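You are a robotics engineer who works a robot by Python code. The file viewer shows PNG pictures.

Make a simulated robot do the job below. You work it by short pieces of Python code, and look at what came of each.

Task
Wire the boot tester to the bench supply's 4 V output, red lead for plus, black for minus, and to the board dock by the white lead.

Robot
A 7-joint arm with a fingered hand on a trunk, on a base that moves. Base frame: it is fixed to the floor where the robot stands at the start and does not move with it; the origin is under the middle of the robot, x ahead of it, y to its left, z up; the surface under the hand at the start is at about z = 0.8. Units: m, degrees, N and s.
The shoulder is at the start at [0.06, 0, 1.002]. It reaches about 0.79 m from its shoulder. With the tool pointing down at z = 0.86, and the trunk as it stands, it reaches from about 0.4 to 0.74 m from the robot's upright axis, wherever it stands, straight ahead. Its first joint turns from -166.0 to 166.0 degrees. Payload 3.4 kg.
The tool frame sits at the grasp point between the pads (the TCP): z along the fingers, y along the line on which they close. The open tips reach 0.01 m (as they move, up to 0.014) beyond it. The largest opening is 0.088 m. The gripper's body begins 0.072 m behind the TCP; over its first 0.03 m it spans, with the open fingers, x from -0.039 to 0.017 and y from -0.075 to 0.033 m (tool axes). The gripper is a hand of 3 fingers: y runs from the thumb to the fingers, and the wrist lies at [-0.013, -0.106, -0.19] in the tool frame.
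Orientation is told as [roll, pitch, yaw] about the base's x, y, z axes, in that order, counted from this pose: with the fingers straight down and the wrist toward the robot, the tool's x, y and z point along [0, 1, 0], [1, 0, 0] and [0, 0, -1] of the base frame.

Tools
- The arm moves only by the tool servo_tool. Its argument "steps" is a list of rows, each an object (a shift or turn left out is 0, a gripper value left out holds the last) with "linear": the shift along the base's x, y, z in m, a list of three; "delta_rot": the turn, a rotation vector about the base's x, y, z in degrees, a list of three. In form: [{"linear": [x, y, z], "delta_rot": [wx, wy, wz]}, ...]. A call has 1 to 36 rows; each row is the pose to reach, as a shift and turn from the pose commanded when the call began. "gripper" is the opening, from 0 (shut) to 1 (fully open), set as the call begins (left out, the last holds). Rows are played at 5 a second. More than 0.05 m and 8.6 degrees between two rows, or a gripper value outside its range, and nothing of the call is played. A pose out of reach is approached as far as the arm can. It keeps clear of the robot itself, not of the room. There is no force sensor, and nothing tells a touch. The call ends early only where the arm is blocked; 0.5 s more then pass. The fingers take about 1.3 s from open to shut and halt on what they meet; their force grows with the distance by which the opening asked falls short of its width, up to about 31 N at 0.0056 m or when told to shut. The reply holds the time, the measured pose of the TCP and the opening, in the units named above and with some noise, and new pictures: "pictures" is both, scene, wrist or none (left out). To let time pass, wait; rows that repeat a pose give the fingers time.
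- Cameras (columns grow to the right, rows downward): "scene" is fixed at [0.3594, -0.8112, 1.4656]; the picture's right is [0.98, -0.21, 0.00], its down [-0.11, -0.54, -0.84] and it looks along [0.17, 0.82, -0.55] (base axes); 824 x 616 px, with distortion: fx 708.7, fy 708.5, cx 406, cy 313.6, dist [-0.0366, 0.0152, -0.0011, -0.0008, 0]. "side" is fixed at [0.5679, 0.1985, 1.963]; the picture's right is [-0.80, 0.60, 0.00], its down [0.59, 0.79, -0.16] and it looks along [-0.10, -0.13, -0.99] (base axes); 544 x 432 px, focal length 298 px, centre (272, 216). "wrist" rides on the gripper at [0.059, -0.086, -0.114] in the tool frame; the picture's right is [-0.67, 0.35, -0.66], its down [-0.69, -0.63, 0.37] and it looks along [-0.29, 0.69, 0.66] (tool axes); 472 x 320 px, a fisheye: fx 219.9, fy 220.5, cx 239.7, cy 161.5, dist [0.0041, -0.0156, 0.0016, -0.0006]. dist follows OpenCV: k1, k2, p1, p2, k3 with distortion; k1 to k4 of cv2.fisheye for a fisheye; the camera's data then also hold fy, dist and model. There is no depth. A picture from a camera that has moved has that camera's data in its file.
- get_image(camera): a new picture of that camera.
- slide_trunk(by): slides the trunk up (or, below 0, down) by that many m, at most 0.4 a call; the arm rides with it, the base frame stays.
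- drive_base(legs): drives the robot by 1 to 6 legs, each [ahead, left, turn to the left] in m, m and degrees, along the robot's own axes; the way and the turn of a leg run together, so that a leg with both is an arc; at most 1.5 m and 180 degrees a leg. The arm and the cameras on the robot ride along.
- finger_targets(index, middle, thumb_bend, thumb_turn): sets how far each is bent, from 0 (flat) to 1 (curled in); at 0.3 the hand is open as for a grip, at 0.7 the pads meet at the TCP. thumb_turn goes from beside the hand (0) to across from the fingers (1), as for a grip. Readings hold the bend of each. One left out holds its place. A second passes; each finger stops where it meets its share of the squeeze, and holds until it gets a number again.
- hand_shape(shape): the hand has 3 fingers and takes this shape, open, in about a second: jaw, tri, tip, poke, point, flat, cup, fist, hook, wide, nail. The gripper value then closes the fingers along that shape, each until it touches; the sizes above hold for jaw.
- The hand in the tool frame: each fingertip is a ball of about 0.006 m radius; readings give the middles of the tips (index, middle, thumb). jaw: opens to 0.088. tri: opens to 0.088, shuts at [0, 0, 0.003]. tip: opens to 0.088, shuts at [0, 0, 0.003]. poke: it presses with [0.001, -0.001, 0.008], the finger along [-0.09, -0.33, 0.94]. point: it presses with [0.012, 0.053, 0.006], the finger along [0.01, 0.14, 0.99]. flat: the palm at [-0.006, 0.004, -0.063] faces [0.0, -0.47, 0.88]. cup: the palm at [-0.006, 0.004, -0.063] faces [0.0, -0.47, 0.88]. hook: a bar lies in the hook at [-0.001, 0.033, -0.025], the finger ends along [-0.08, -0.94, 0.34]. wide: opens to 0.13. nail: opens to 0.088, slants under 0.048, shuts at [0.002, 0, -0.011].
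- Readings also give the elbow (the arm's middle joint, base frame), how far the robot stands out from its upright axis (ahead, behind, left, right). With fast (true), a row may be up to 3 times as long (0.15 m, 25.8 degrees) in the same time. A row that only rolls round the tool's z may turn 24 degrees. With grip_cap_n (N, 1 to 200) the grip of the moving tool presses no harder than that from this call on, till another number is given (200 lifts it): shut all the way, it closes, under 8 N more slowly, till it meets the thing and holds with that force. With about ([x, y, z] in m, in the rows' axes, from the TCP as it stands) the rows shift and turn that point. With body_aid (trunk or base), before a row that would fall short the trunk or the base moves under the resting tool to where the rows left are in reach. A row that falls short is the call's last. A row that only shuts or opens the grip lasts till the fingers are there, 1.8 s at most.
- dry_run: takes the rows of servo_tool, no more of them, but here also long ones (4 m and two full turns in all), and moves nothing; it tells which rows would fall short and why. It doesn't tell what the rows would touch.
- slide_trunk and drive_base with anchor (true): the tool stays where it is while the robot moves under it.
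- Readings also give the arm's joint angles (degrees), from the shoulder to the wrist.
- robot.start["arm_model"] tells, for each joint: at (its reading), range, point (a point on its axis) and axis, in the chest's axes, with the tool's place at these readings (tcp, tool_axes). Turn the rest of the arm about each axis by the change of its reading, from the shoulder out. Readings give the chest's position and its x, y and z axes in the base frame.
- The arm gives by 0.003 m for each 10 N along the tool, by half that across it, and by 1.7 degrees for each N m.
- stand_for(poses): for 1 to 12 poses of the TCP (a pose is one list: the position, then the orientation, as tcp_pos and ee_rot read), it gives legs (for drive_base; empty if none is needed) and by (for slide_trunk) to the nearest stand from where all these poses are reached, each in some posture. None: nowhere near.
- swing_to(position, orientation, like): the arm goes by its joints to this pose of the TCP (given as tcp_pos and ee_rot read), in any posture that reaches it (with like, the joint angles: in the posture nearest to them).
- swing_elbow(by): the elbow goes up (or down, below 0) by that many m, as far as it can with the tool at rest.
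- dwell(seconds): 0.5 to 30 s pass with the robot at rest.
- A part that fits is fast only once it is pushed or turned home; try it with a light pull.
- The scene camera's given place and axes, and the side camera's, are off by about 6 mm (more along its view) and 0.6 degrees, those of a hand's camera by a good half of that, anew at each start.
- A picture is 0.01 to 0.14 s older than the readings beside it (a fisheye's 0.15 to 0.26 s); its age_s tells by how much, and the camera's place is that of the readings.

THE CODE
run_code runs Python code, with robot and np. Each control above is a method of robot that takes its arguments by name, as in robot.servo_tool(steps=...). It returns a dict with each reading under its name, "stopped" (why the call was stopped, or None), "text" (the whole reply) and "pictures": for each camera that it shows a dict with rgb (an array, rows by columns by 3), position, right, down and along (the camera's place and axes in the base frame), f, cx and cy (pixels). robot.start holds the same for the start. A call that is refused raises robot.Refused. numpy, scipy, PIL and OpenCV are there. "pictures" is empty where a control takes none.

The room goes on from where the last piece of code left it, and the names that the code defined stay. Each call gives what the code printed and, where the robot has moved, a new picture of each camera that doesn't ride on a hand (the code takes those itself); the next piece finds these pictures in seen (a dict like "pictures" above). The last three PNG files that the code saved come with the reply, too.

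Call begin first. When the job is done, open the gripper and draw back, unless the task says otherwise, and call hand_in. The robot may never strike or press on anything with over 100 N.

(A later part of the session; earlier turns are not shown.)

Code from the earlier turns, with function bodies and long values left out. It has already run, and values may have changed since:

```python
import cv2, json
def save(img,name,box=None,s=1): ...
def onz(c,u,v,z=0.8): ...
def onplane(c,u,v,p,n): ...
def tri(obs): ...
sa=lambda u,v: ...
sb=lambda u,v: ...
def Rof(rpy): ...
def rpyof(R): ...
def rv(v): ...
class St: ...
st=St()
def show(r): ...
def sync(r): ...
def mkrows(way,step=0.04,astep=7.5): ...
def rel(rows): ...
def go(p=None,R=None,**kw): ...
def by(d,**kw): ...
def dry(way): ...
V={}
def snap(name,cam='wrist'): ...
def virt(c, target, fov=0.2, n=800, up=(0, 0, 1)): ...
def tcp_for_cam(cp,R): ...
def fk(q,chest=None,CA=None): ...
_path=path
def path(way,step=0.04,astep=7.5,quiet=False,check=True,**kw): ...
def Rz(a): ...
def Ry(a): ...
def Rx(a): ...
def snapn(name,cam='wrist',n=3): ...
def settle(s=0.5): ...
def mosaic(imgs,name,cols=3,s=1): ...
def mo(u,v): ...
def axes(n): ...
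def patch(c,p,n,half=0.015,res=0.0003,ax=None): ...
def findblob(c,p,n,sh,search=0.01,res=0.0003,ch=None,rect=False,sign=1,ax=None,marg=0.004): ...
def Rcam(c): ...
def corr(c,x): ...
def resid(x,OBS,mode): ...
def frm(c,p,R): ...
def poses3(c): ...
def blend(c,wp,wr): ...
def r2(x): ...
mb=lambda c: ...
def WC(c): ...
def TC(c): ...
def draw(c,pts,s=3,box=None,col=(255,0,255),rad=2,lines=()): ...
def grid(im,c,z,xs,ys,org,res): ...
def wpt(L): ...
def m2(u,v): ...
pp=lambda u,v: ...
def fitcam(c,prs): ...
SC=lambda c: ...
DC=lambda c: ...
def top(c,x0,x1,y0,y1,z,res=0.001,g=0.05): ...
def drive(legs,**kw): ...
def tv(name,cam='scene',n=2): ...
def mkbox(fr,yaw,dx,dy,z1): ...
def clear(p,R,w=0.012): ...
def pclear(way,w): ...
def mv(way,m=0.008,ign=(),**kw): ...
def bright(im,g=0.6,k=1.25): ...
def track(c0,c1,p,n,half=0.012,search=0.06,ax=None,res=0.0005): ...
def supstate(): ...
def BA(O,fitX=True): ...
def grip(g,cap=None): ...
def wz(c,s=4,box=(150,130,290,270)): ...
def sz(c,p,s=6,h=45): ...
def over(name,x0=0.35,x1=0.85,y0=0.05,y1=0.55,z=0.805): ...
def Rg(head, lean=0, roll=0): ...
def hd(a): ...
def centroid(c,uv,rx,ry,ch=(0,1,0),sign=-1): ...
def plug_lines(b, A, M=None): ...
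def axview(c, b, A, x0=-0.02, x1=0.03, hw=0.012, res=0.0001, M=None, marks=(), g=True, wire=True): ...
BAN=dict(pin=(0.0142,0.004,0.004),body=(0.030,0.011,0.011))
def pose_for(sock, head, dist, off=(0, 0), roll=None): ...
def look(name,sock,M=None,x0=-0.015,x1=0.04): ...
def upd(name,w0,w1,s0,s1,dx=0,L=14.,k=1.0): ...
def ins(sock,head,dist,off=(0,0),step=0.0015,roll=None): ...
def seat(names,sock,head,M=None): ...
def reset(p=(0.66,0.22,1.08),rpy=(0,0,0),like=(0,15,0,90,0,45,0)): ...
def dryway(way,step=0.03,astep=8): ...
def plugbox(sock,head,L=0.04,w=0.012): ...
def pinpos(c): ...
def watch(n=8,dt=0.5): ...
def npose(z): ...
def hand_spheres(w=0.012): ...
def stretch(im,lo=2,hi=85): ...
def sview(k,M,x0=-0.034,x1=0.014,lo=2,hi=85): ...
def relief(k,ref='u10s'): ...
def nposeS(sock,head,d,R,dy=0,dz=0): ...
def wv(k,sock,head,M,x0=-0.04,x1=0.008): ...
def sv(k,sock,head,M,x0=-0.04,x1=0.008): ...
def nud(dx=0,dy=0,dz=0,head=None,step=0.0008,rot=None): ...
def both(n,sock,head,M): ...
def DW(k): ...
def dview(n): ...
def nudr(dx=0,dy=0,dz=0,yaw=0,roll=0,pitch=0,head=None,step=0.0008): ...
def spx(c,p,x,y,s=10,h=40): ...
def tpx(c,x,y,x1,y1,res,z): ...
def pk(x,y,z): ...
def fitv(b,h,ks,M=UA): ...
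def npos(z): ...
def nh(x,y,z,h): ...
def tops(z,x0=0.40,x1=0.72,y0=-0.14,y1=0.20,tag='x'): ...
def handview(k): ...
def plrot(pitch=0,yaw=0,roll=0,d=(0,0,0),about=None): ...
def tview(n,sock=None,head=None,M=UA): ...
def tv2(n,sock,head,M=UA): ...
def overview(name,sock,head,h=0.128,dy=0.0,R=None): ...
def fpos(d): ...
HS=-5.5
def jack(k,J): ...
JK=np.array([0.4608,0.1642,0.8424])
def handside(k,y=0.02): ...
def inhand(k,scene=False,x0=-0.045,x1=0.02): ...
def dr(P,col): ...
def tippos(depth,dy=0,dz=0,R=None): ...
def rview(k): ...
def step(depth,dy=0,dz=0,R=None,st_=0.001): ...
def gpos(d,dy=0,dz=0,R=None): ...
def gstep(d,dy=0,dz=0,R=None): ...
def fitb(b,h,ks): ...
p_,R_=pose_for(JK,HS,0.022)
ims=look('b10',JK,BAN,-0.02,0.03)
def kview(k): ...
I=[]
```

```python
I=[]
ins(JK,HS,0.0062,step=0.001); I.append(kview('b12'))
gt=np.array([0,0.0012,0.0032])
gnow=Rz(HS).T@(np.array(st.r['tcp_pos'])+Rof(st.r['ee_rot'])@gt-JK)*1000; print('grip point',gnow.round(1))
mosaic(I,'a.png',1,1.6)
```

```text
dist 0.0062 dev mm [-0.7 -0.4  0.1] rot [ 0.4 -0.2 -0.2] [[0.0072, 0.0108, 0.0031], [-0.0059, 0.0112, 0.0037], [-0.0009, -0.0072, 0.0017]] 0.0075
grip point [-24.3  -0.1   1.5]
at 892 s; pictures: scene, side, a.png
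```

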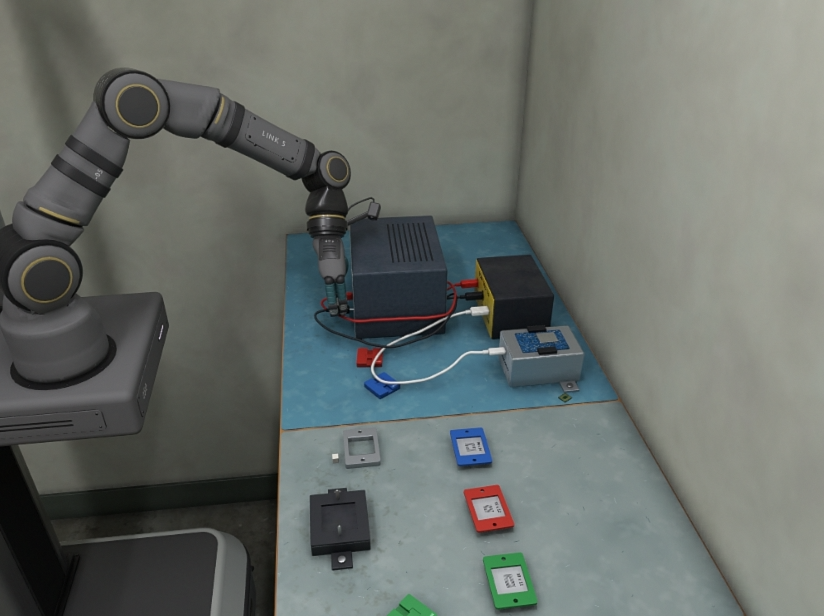

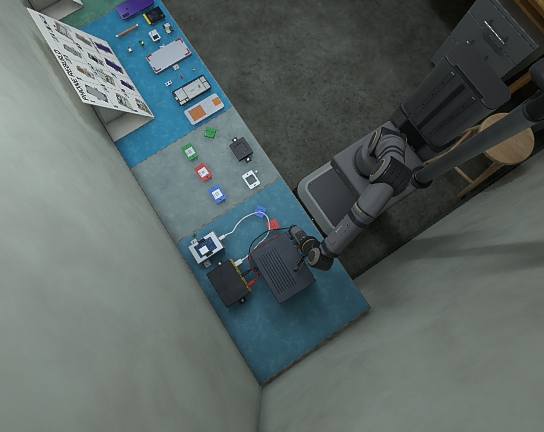

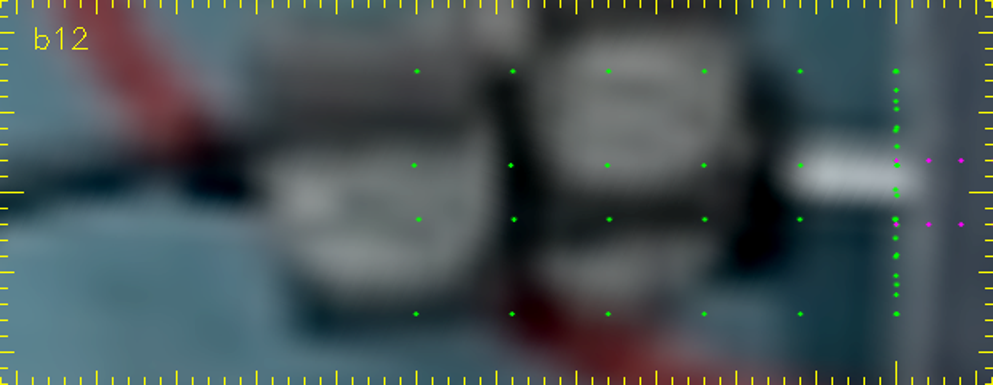

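```python
I=[]
ins(JK,HS,0.0048,step=0.001)
grip(0,2.5)
Rh=Rg(HS-1.5,8)
def kpos(d,dy=0,dz=0,R=None):
    R=Rh if R is None else R
    return JK+Rz(HS)@np.array([-d,dy,dz])/1000-R@gt
def kstep(d,dy=0,dz=0,R=None):
    R=Rh if R is None else R
    _path([(kpos(d,dy,dz,R),R)],step=0.0009,astep=1.2,quiet=True); settle(); r=st.r
    print(d,'dev mm',(Rz(HS).T@(np.array(r['tcp_pos'])-st.p)*1000).round(1),r['fingertips'],r['gripper_width'])
print({k:round(float(v),4) for k,v in clear(kpos(15),Rh,0.007).items() if v<0.02})
kstep(22.5,0,0.3); I.append(kview('b13'))
grip(0,22)
kstep(20,0,0.3); I.append(kview('b14'))
kstep(17.5,0,0.3); I.append(kview('b15'))
kstep(15,0,0.3); I.append(kview('b16'))
mosaic(I,'a.png',2,1.1)
```

```text
dist 0.0048 dev mm [-0.9  0.4  0.9] rot [ 0.3 -0.2 -0.2] [[0.0072, 0.0108, 0.0031], [-0.0059, 0.0112, 0.0037], [-0.0002, -0.0081, 0.0019]] 0.0075
w 0.0076 [[0.0069, 0.0106, 0.0028], [-0.0068, 0.0114, 0.0038], [-0.0006, -0.0097, 0.0031]] [0.66, 0.64, 0.68, 1.0] dp [-0.7  0.5  0.6]
{'supply': 0.0039, 'redS': 0.0101}
22.5 dev mm [-0.5 -1.7  0.6] [[0.0081, 0.01, 0.0028], [-0.0073, 0.0117, 0.0034], [0.0003, -0.0087, 0.0023]] 0.0069
w 0.0073 [[0.0062, 0.0106, 0.0027], [-0.0071, 0.0106, 0.0025], [0.0008, -0.0075, 0.0018]] [0.66, 0.66, 0.69, 1.0] dp [-0.3 -1.4  0.5]
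20 dev mm [-1.8 -0.2  0.6] [[0.0062, 0.0106, 0.0027], [-0.0071, 0.0106, 0.0025], [-0.001, -0.0076, 0.0023]] 0.0074
17.5 dev mm [-2.7  0.9  0. ] [[0.0066, 0.0098, 0.0036], [-0.0071, 0.0106, 0.0025], [-0.0022, -0.0069, 0.0021]] 0.0072
15 dev mm [-4.2  0.3 -0.4] [[0.0066, 0.0098, 0.0036], [-0.0059, 0.0114, 0.0034], [-0.0022, -0.0069, 0.0021]] 0.0063
at 902 s; pictures: scene, side, a.png
```

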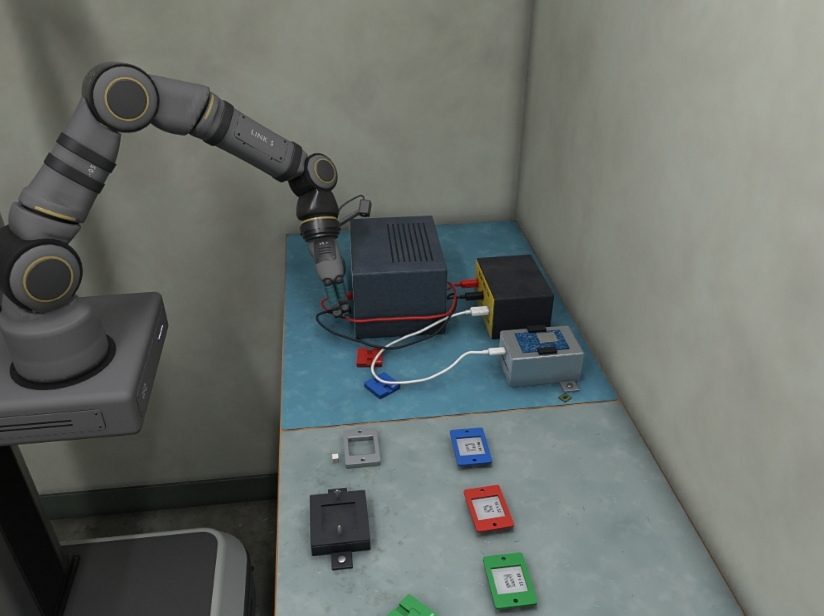

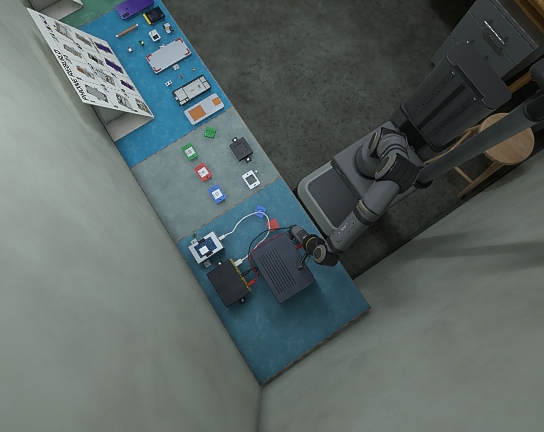

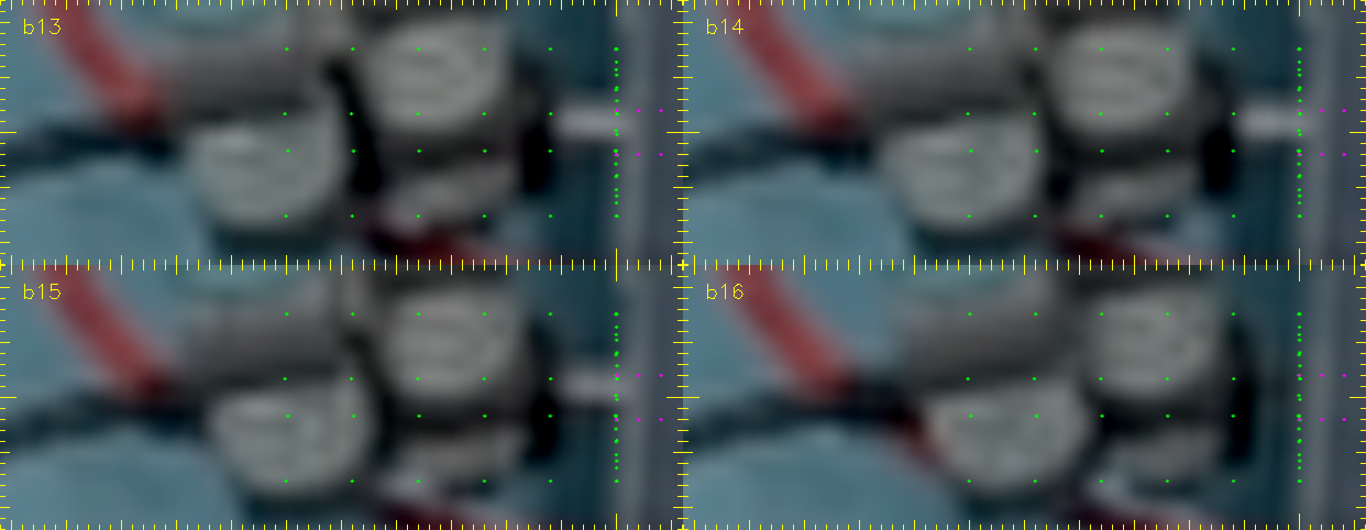

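```python
print(st)
kview('kk0')
```

```text
<St object at 0x7f445a8f1400>
at 902 s; pictures: none, as the robot has not moved
```

```python
b=kview('kk0')
save(b,'a.png',None,2) if False else None
mosaic([b],'a.png',1,2)
save(WC('kk0')['rgb'],'b.png',None,2.5)
save(SC('kk0s')['rgb'],'c.png',None,1.5)
print(st.r['tcp_pos'],st.r['ee_rot'],st.r['gripper_width'],st.p)
```

```text
[0.4414, 0.1676, 0.8455] [7.6, -0.1, -97.4] 0.0063 [0.4456 0.1669 0.8459]
at 902 s; pictures: a.png, b.png, c.png
```

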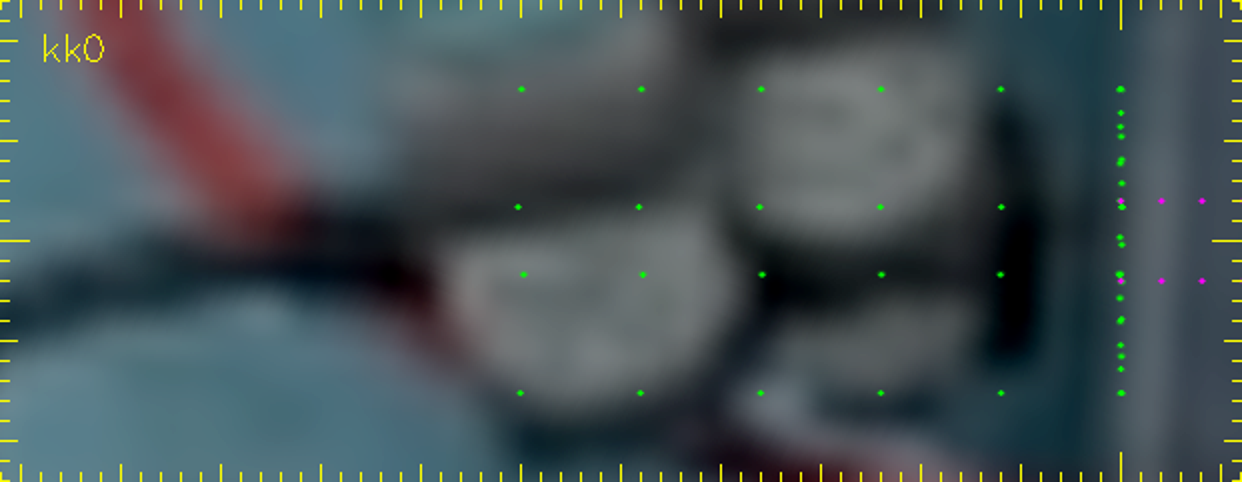

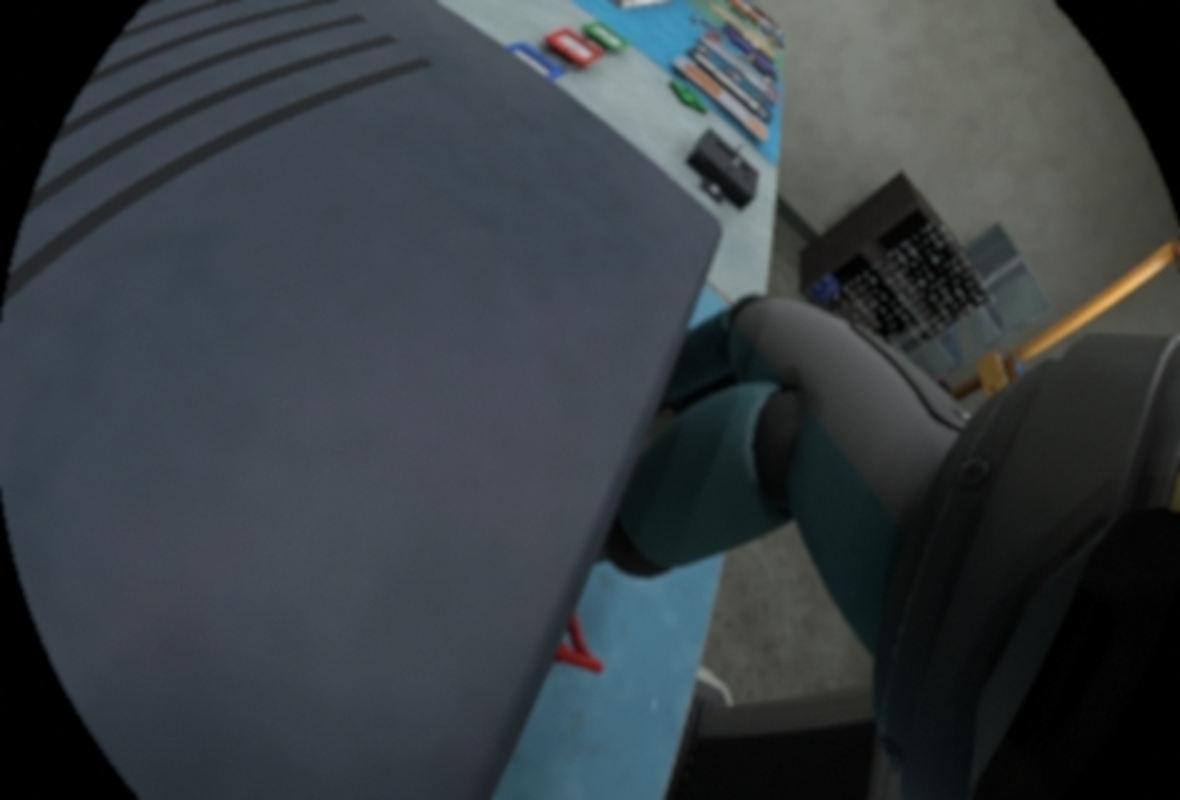

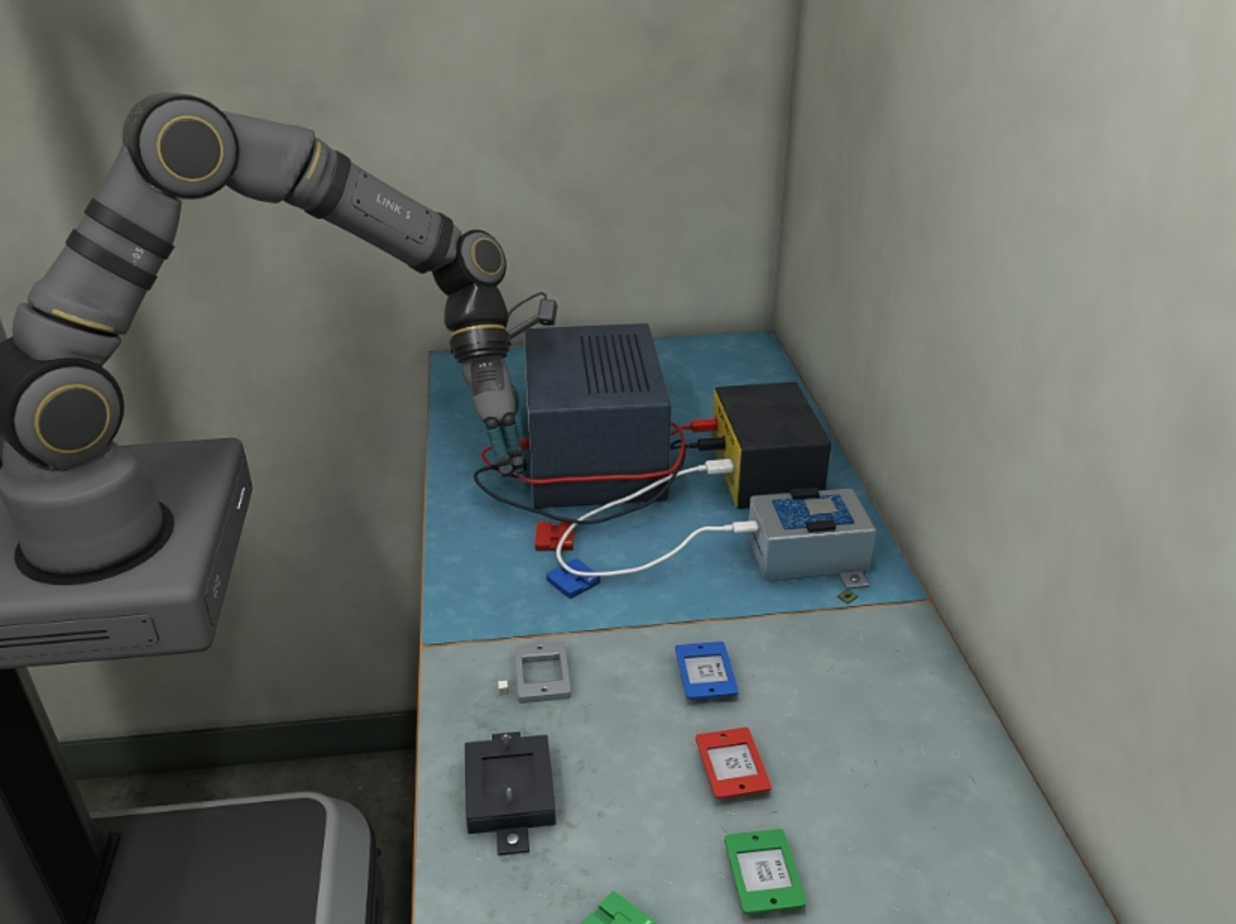

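```python
ims=[]
kstep(15,1.0,0.6); ims.append(kview('kk1'))
kstep(13.5,1.0,0.6); ims.append(kview('kk2'))
mosaic(ims,'a.png',1,2)
```

```text
15 dev mm [-1.6 -0.4  0.1] [[0.0066, 0.0098, 0.0036], [-0.0059, 0.0114, 0.0034], [-0.0012, -0.0078, 0.0034]] 0.0057
13.5 dev mm [-2.1  1.1 -0.5] [[0.0066, 0.0098, 0.0036], [-0.0059, 0.0114, 0.0034], [-0.0004, -0.0078, 0.0032]] 0.0057
at 905 s; pictures: scene, side, a.png
```

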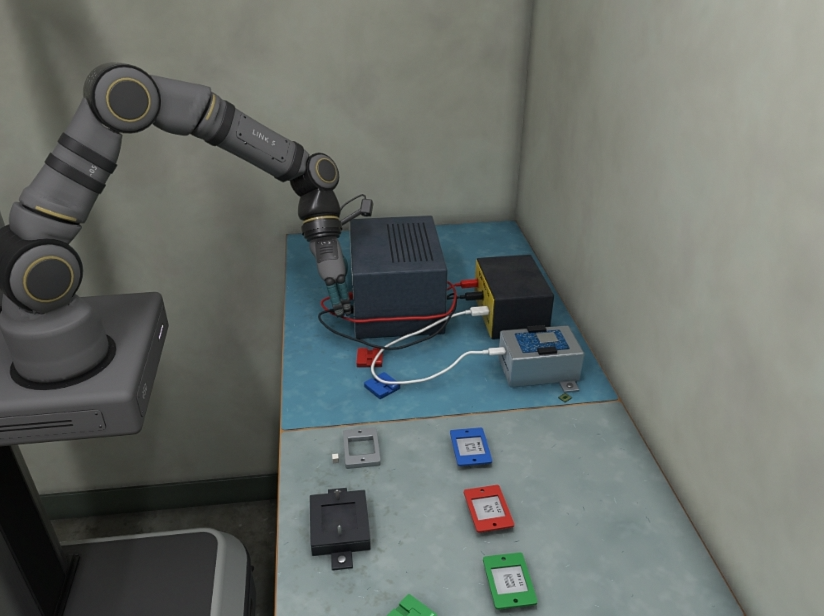

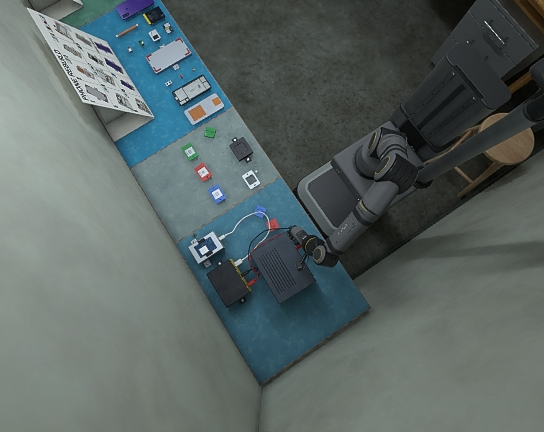

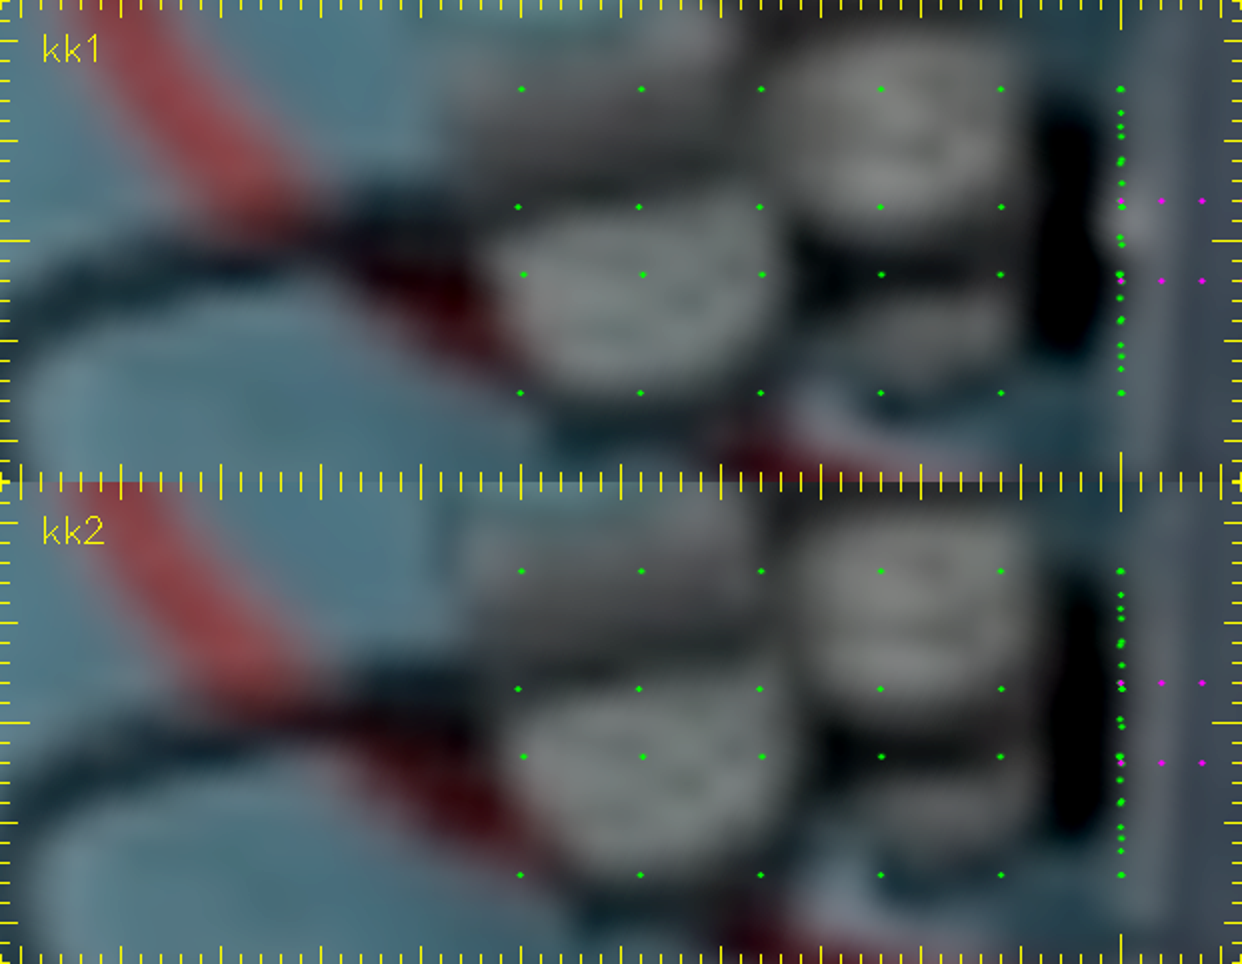

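```python
ims=[kview('kk2')]
kstep(12,1.5,0.4); ims.append(kview('kk3'))
kstep(11,1.5,0.4); ims.append(kview('kk4'))
mosaic(ims,'a.png',1,2)
```

```text
12 dev mm [-3.4  0.8 -0.1] [[0.0066, 0.0098, 0.0036], [-0.0059, 0.0114, 0.0034], [-0.0004, -0.0078, 0.0032]] 0.0057
11 dev mm [-4.5  0.7  0.3] [[0.0066, 0.0098, 0.0036], [-0.0059, 0.0114, 0.0034], [-0.0006, -0.008, 0.0028]] 0.0057
at 907 s; pictures: scene, side, a.png
```

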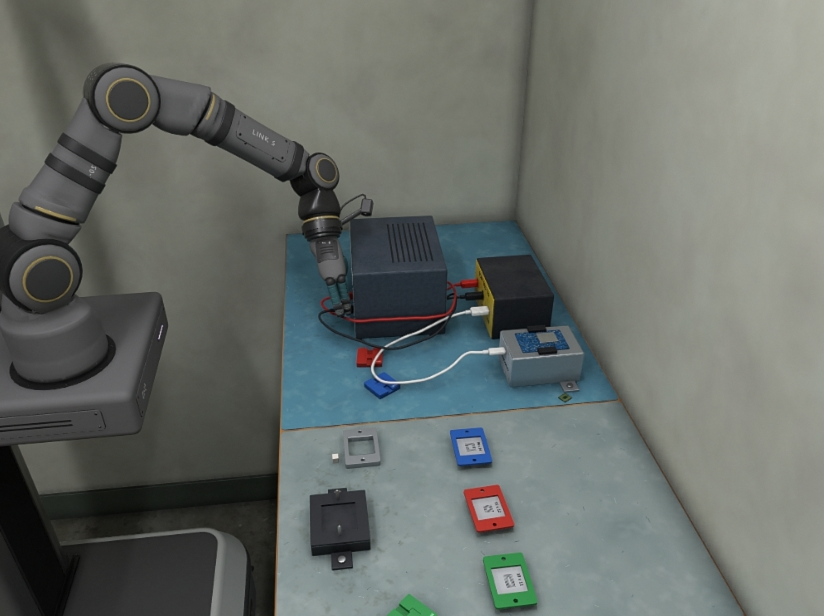

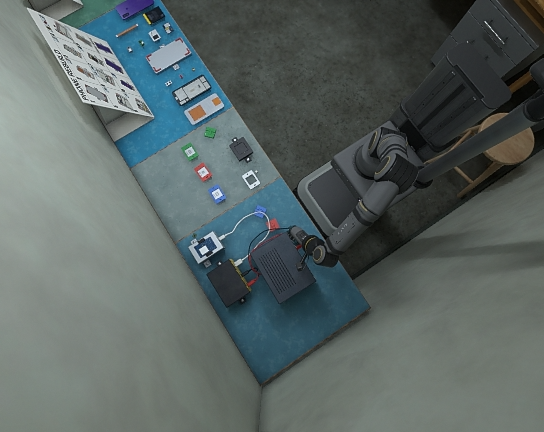

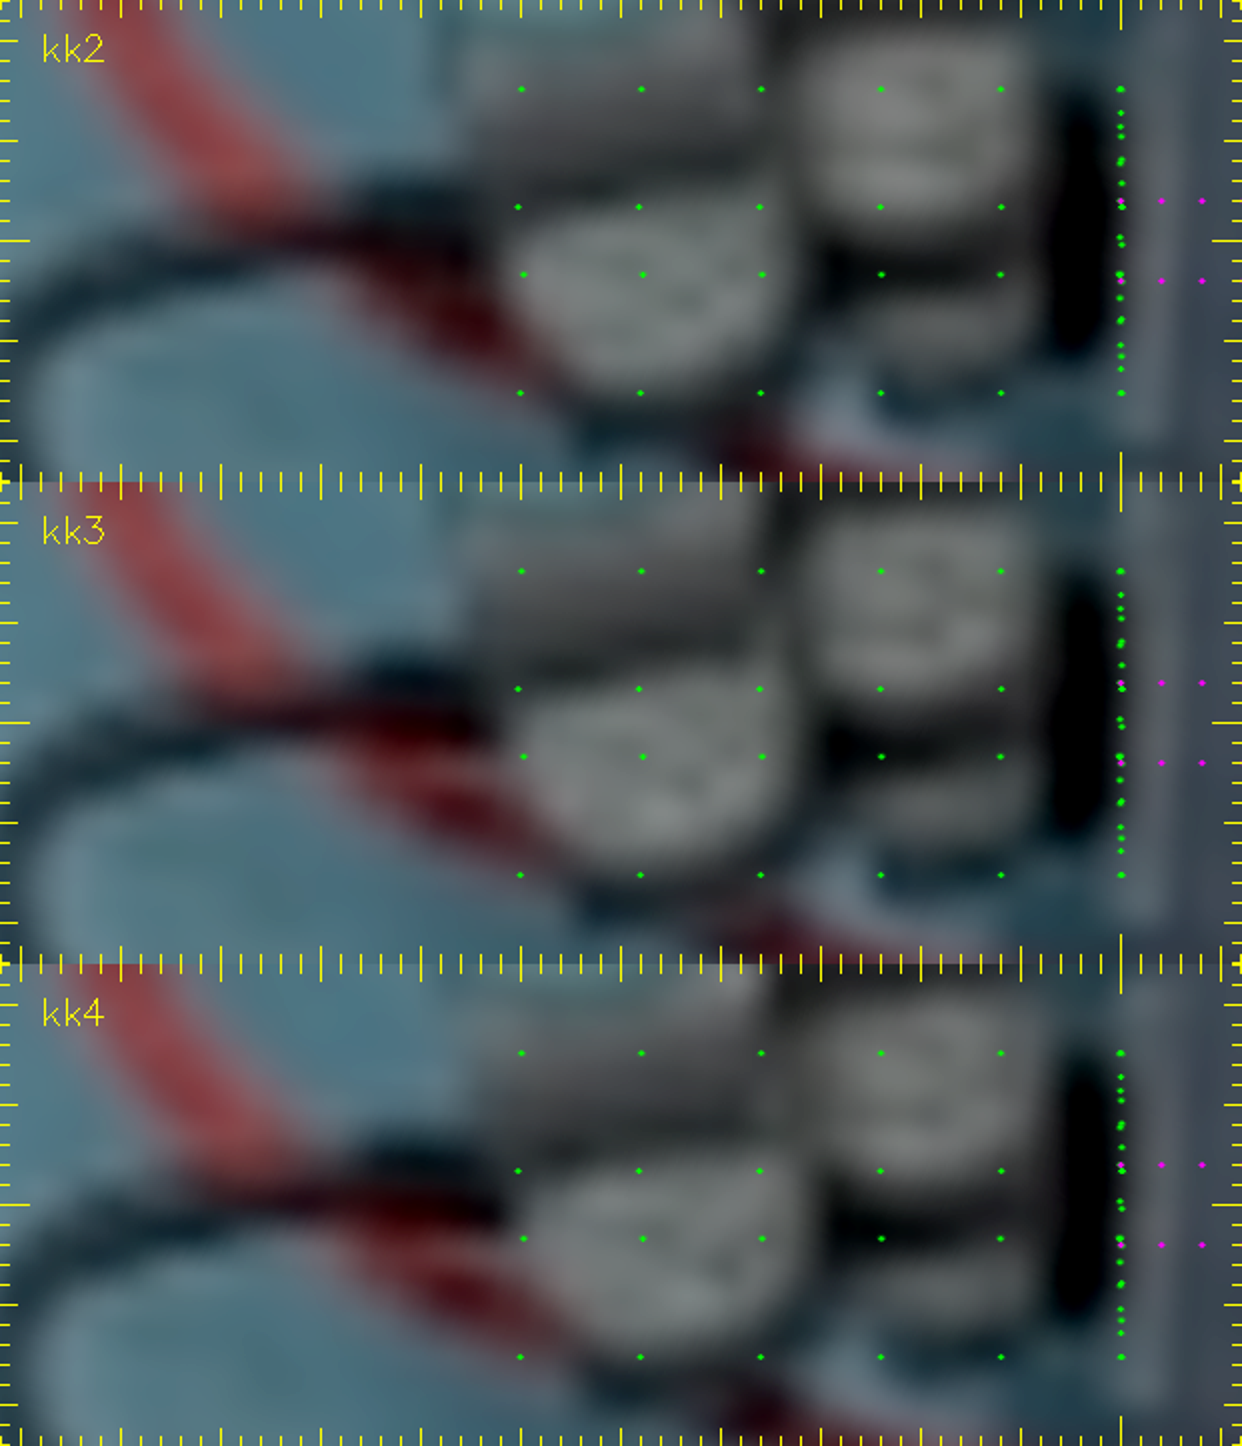

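```python
ims=[]
kstep(15,1.8,0.4); ims.append(kview('kk5'))
kstep(16.3,1.8,0.4); ims.append(kview('kk6'))
mosaic(ims,'a.png',1,2)
```

```text
15 dev mm [-0.8 -0.4  0.7] [[0.0066, 0.0098, 0.0036], [-0.0059, 0.0114, 0.0034], [-0.0002, -0.0086, 0.0032]] 0.0057
16.3 dev mm [ 0.1 -0.4  0.6] [[0.0066, 0.0098, 0.0036], [-0.0059, 0.0114, 0.0034], [-0.0002, -0.0086, 0.0032]] 0.0057
at 910 s; pictures: scene, side, a.png
```

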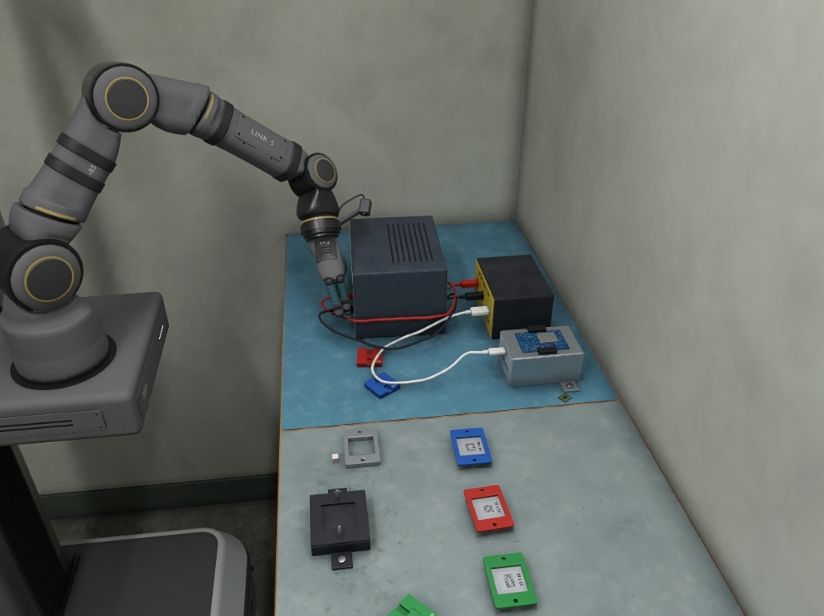

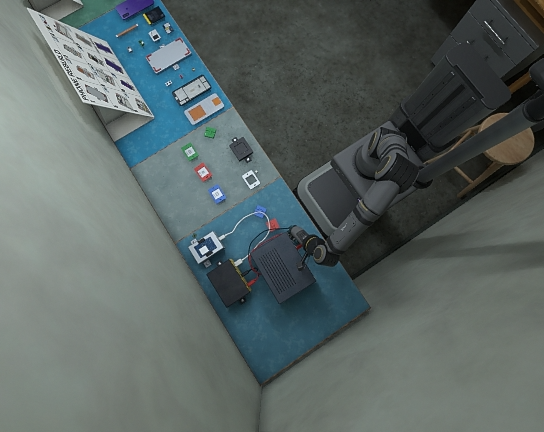

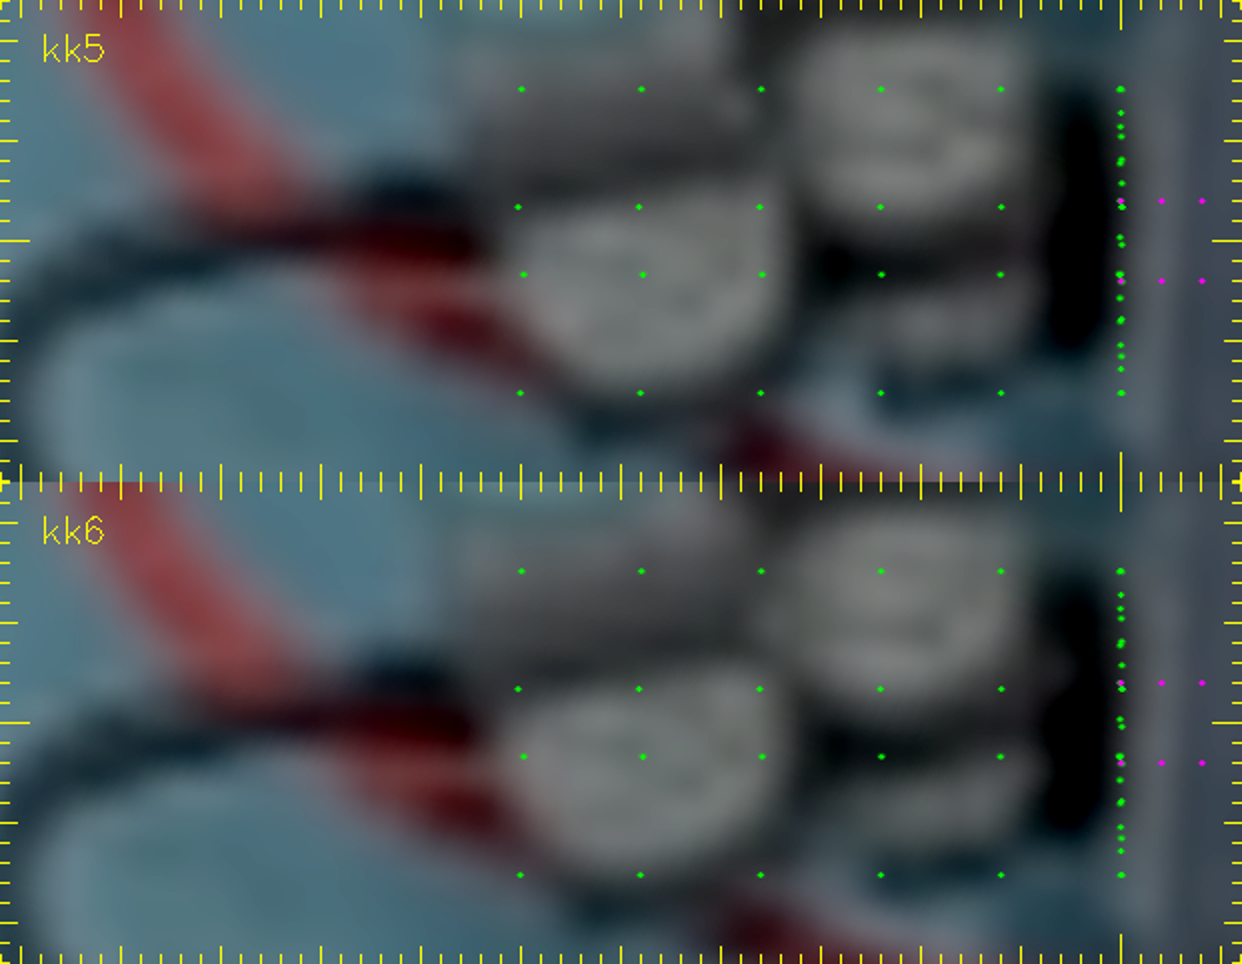

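```python
ims=[]
kstep(17.2,1.6,0.7); ims.append(kview('kk7'))
kstep(13,1.6,0.7); ims.append(kview('kk8'))
kstep(15.5,1.6,0.7); ims.append(kview('kk9'))
mosaic(ims,'a.png',1,2)
```

```text
17.2 dev mm [-0.6  0.6 -0.4] [[0.0091, 0.0107, 0.0033], [-0.0059, 0.0114, 0.0034], [0.0014, -0.0071, 0.0029]] 0.0047
13 dev mm [-2.9  0.2  1. ] [[0.0091, 0.0113, 0.0031], [-0.0082, 0.0107, 0.0027], [-0.0011, -0.0082, 0.0032]] 0.0053
15.5 dev mm [-1.3 -0.8  0.3] [[0.0091, 0.0113, 0.0031], [-0.007, 0.0113, 0.0026], [-0.0003, -0.0067, 0.002]] 0.0059
at 914 s; pictures: scene, side, a.png
```

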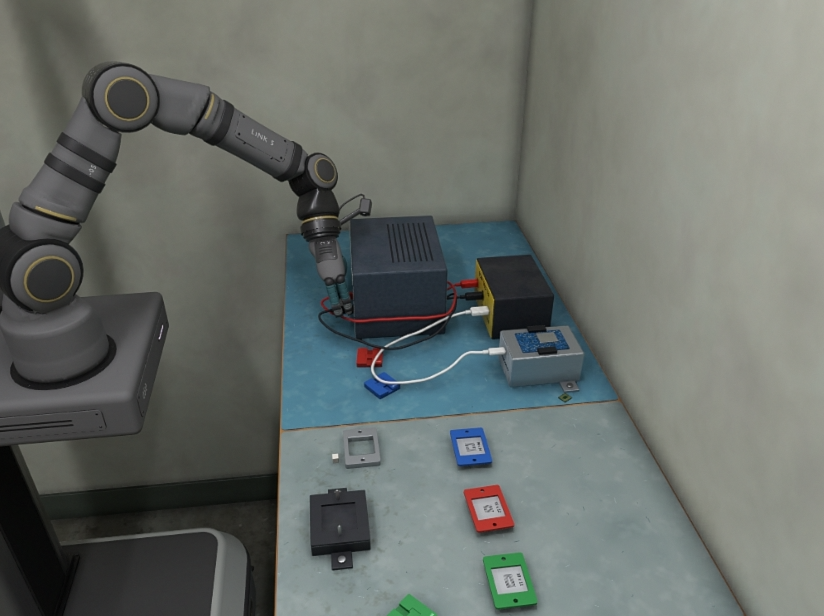

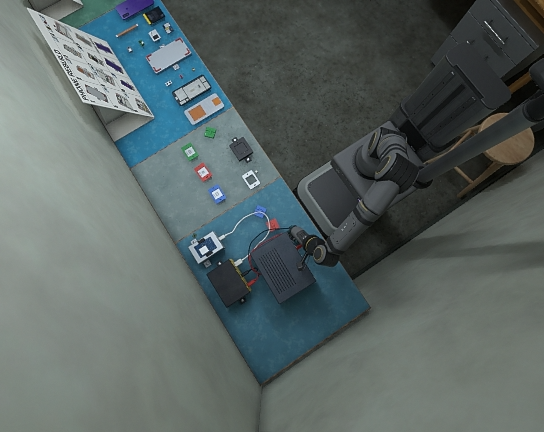

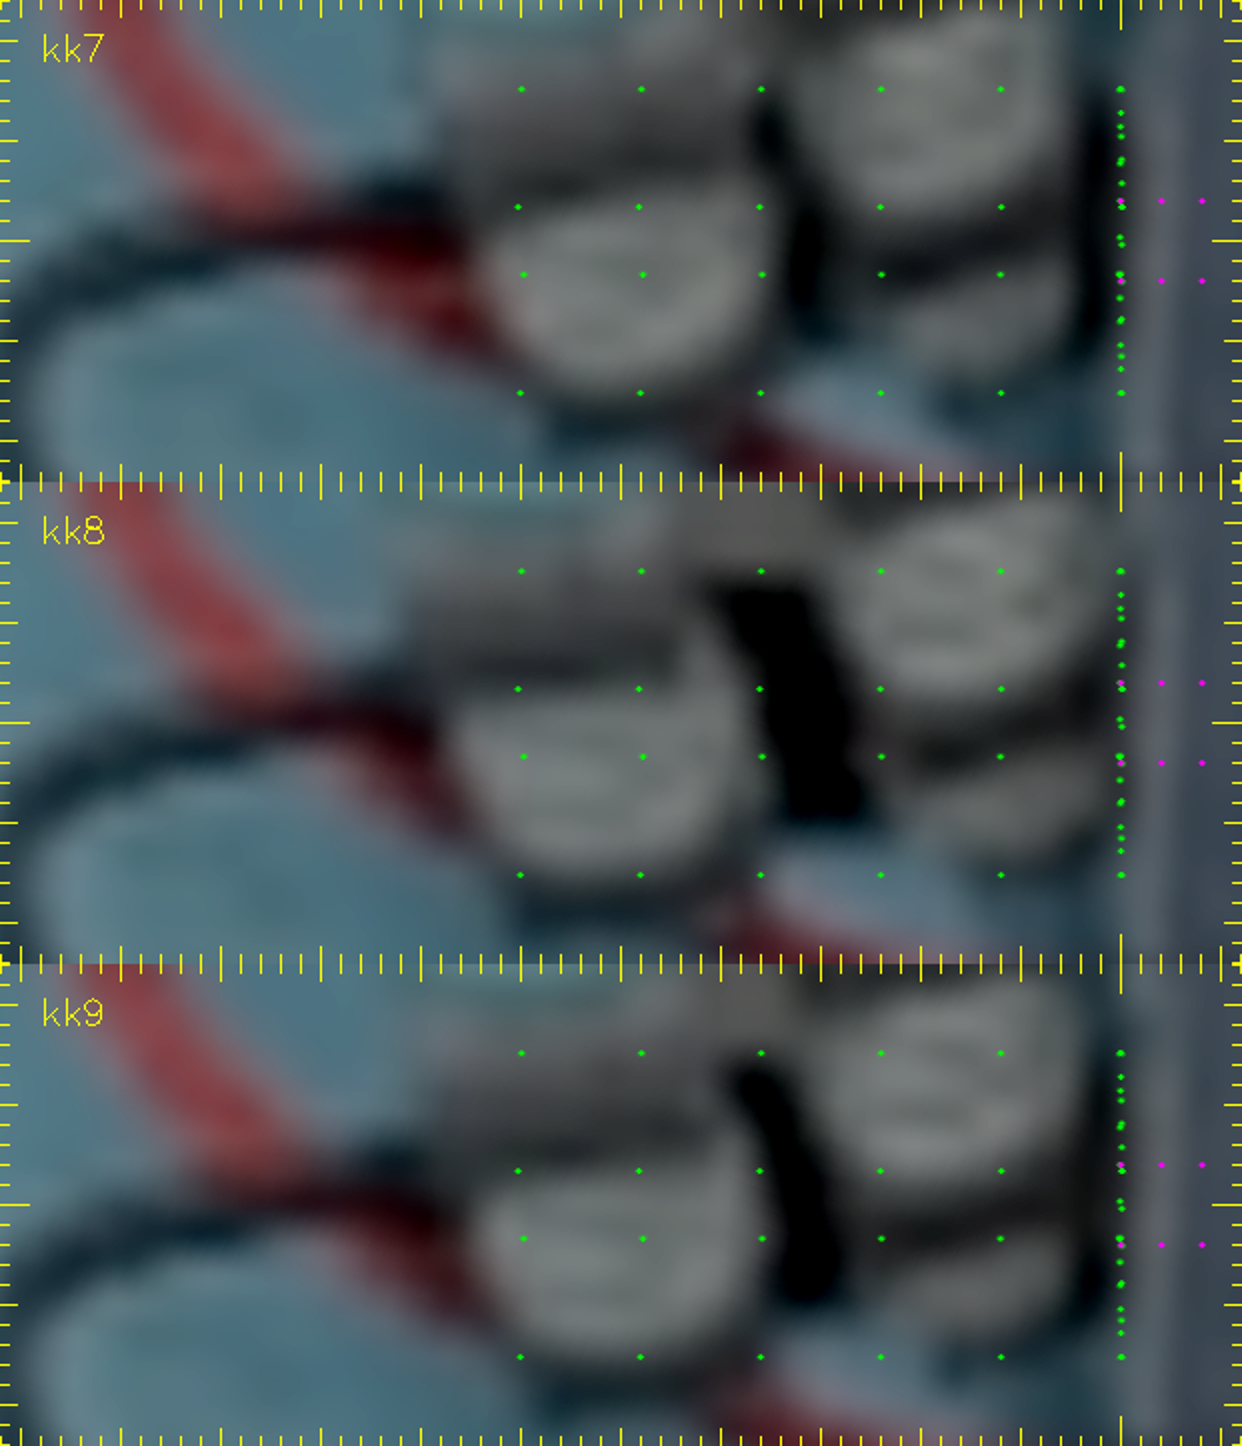

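```python
ims=[]
kstep(17,1.2,0.7)
grip(0,6); ims.append(kview('kk10'))
grip(0.2); ims.append(kview('kk11'))
mosaic(ims,'a.png',1,2)
save(SC('kk11s')['rgb'],'b.png',(300,260,400,350),10)
```

```text
17 dev mm [-0.  -0.7  0.2] [[0.0091, 0.0113, 0.0031], [-0.007, 0.0113, 0.0026], [0.0003, -0.0083, 0.0033]] 0.0059
w 0.0078 [[0.008, 0.0107, 0.0034], [-0.0082, 0.0121, 0.0026], [0.0003, -0.0092, 0.0032]] [0.65, 0.65, 0.68, 1.0] dp [ 0.3 -1.   0.3]
w 0.0161 [[0.0076, 0.0142, 0.0029], [-0.0079, 0.0154, 0.0048], [-0.0001, -0.0162, 0.0027]] [0.62, 0.62, 0.63, 1.0] dp [0.7 0.3 0.3]
at 918 s; pictures: scene, side, a.png, b.png
```

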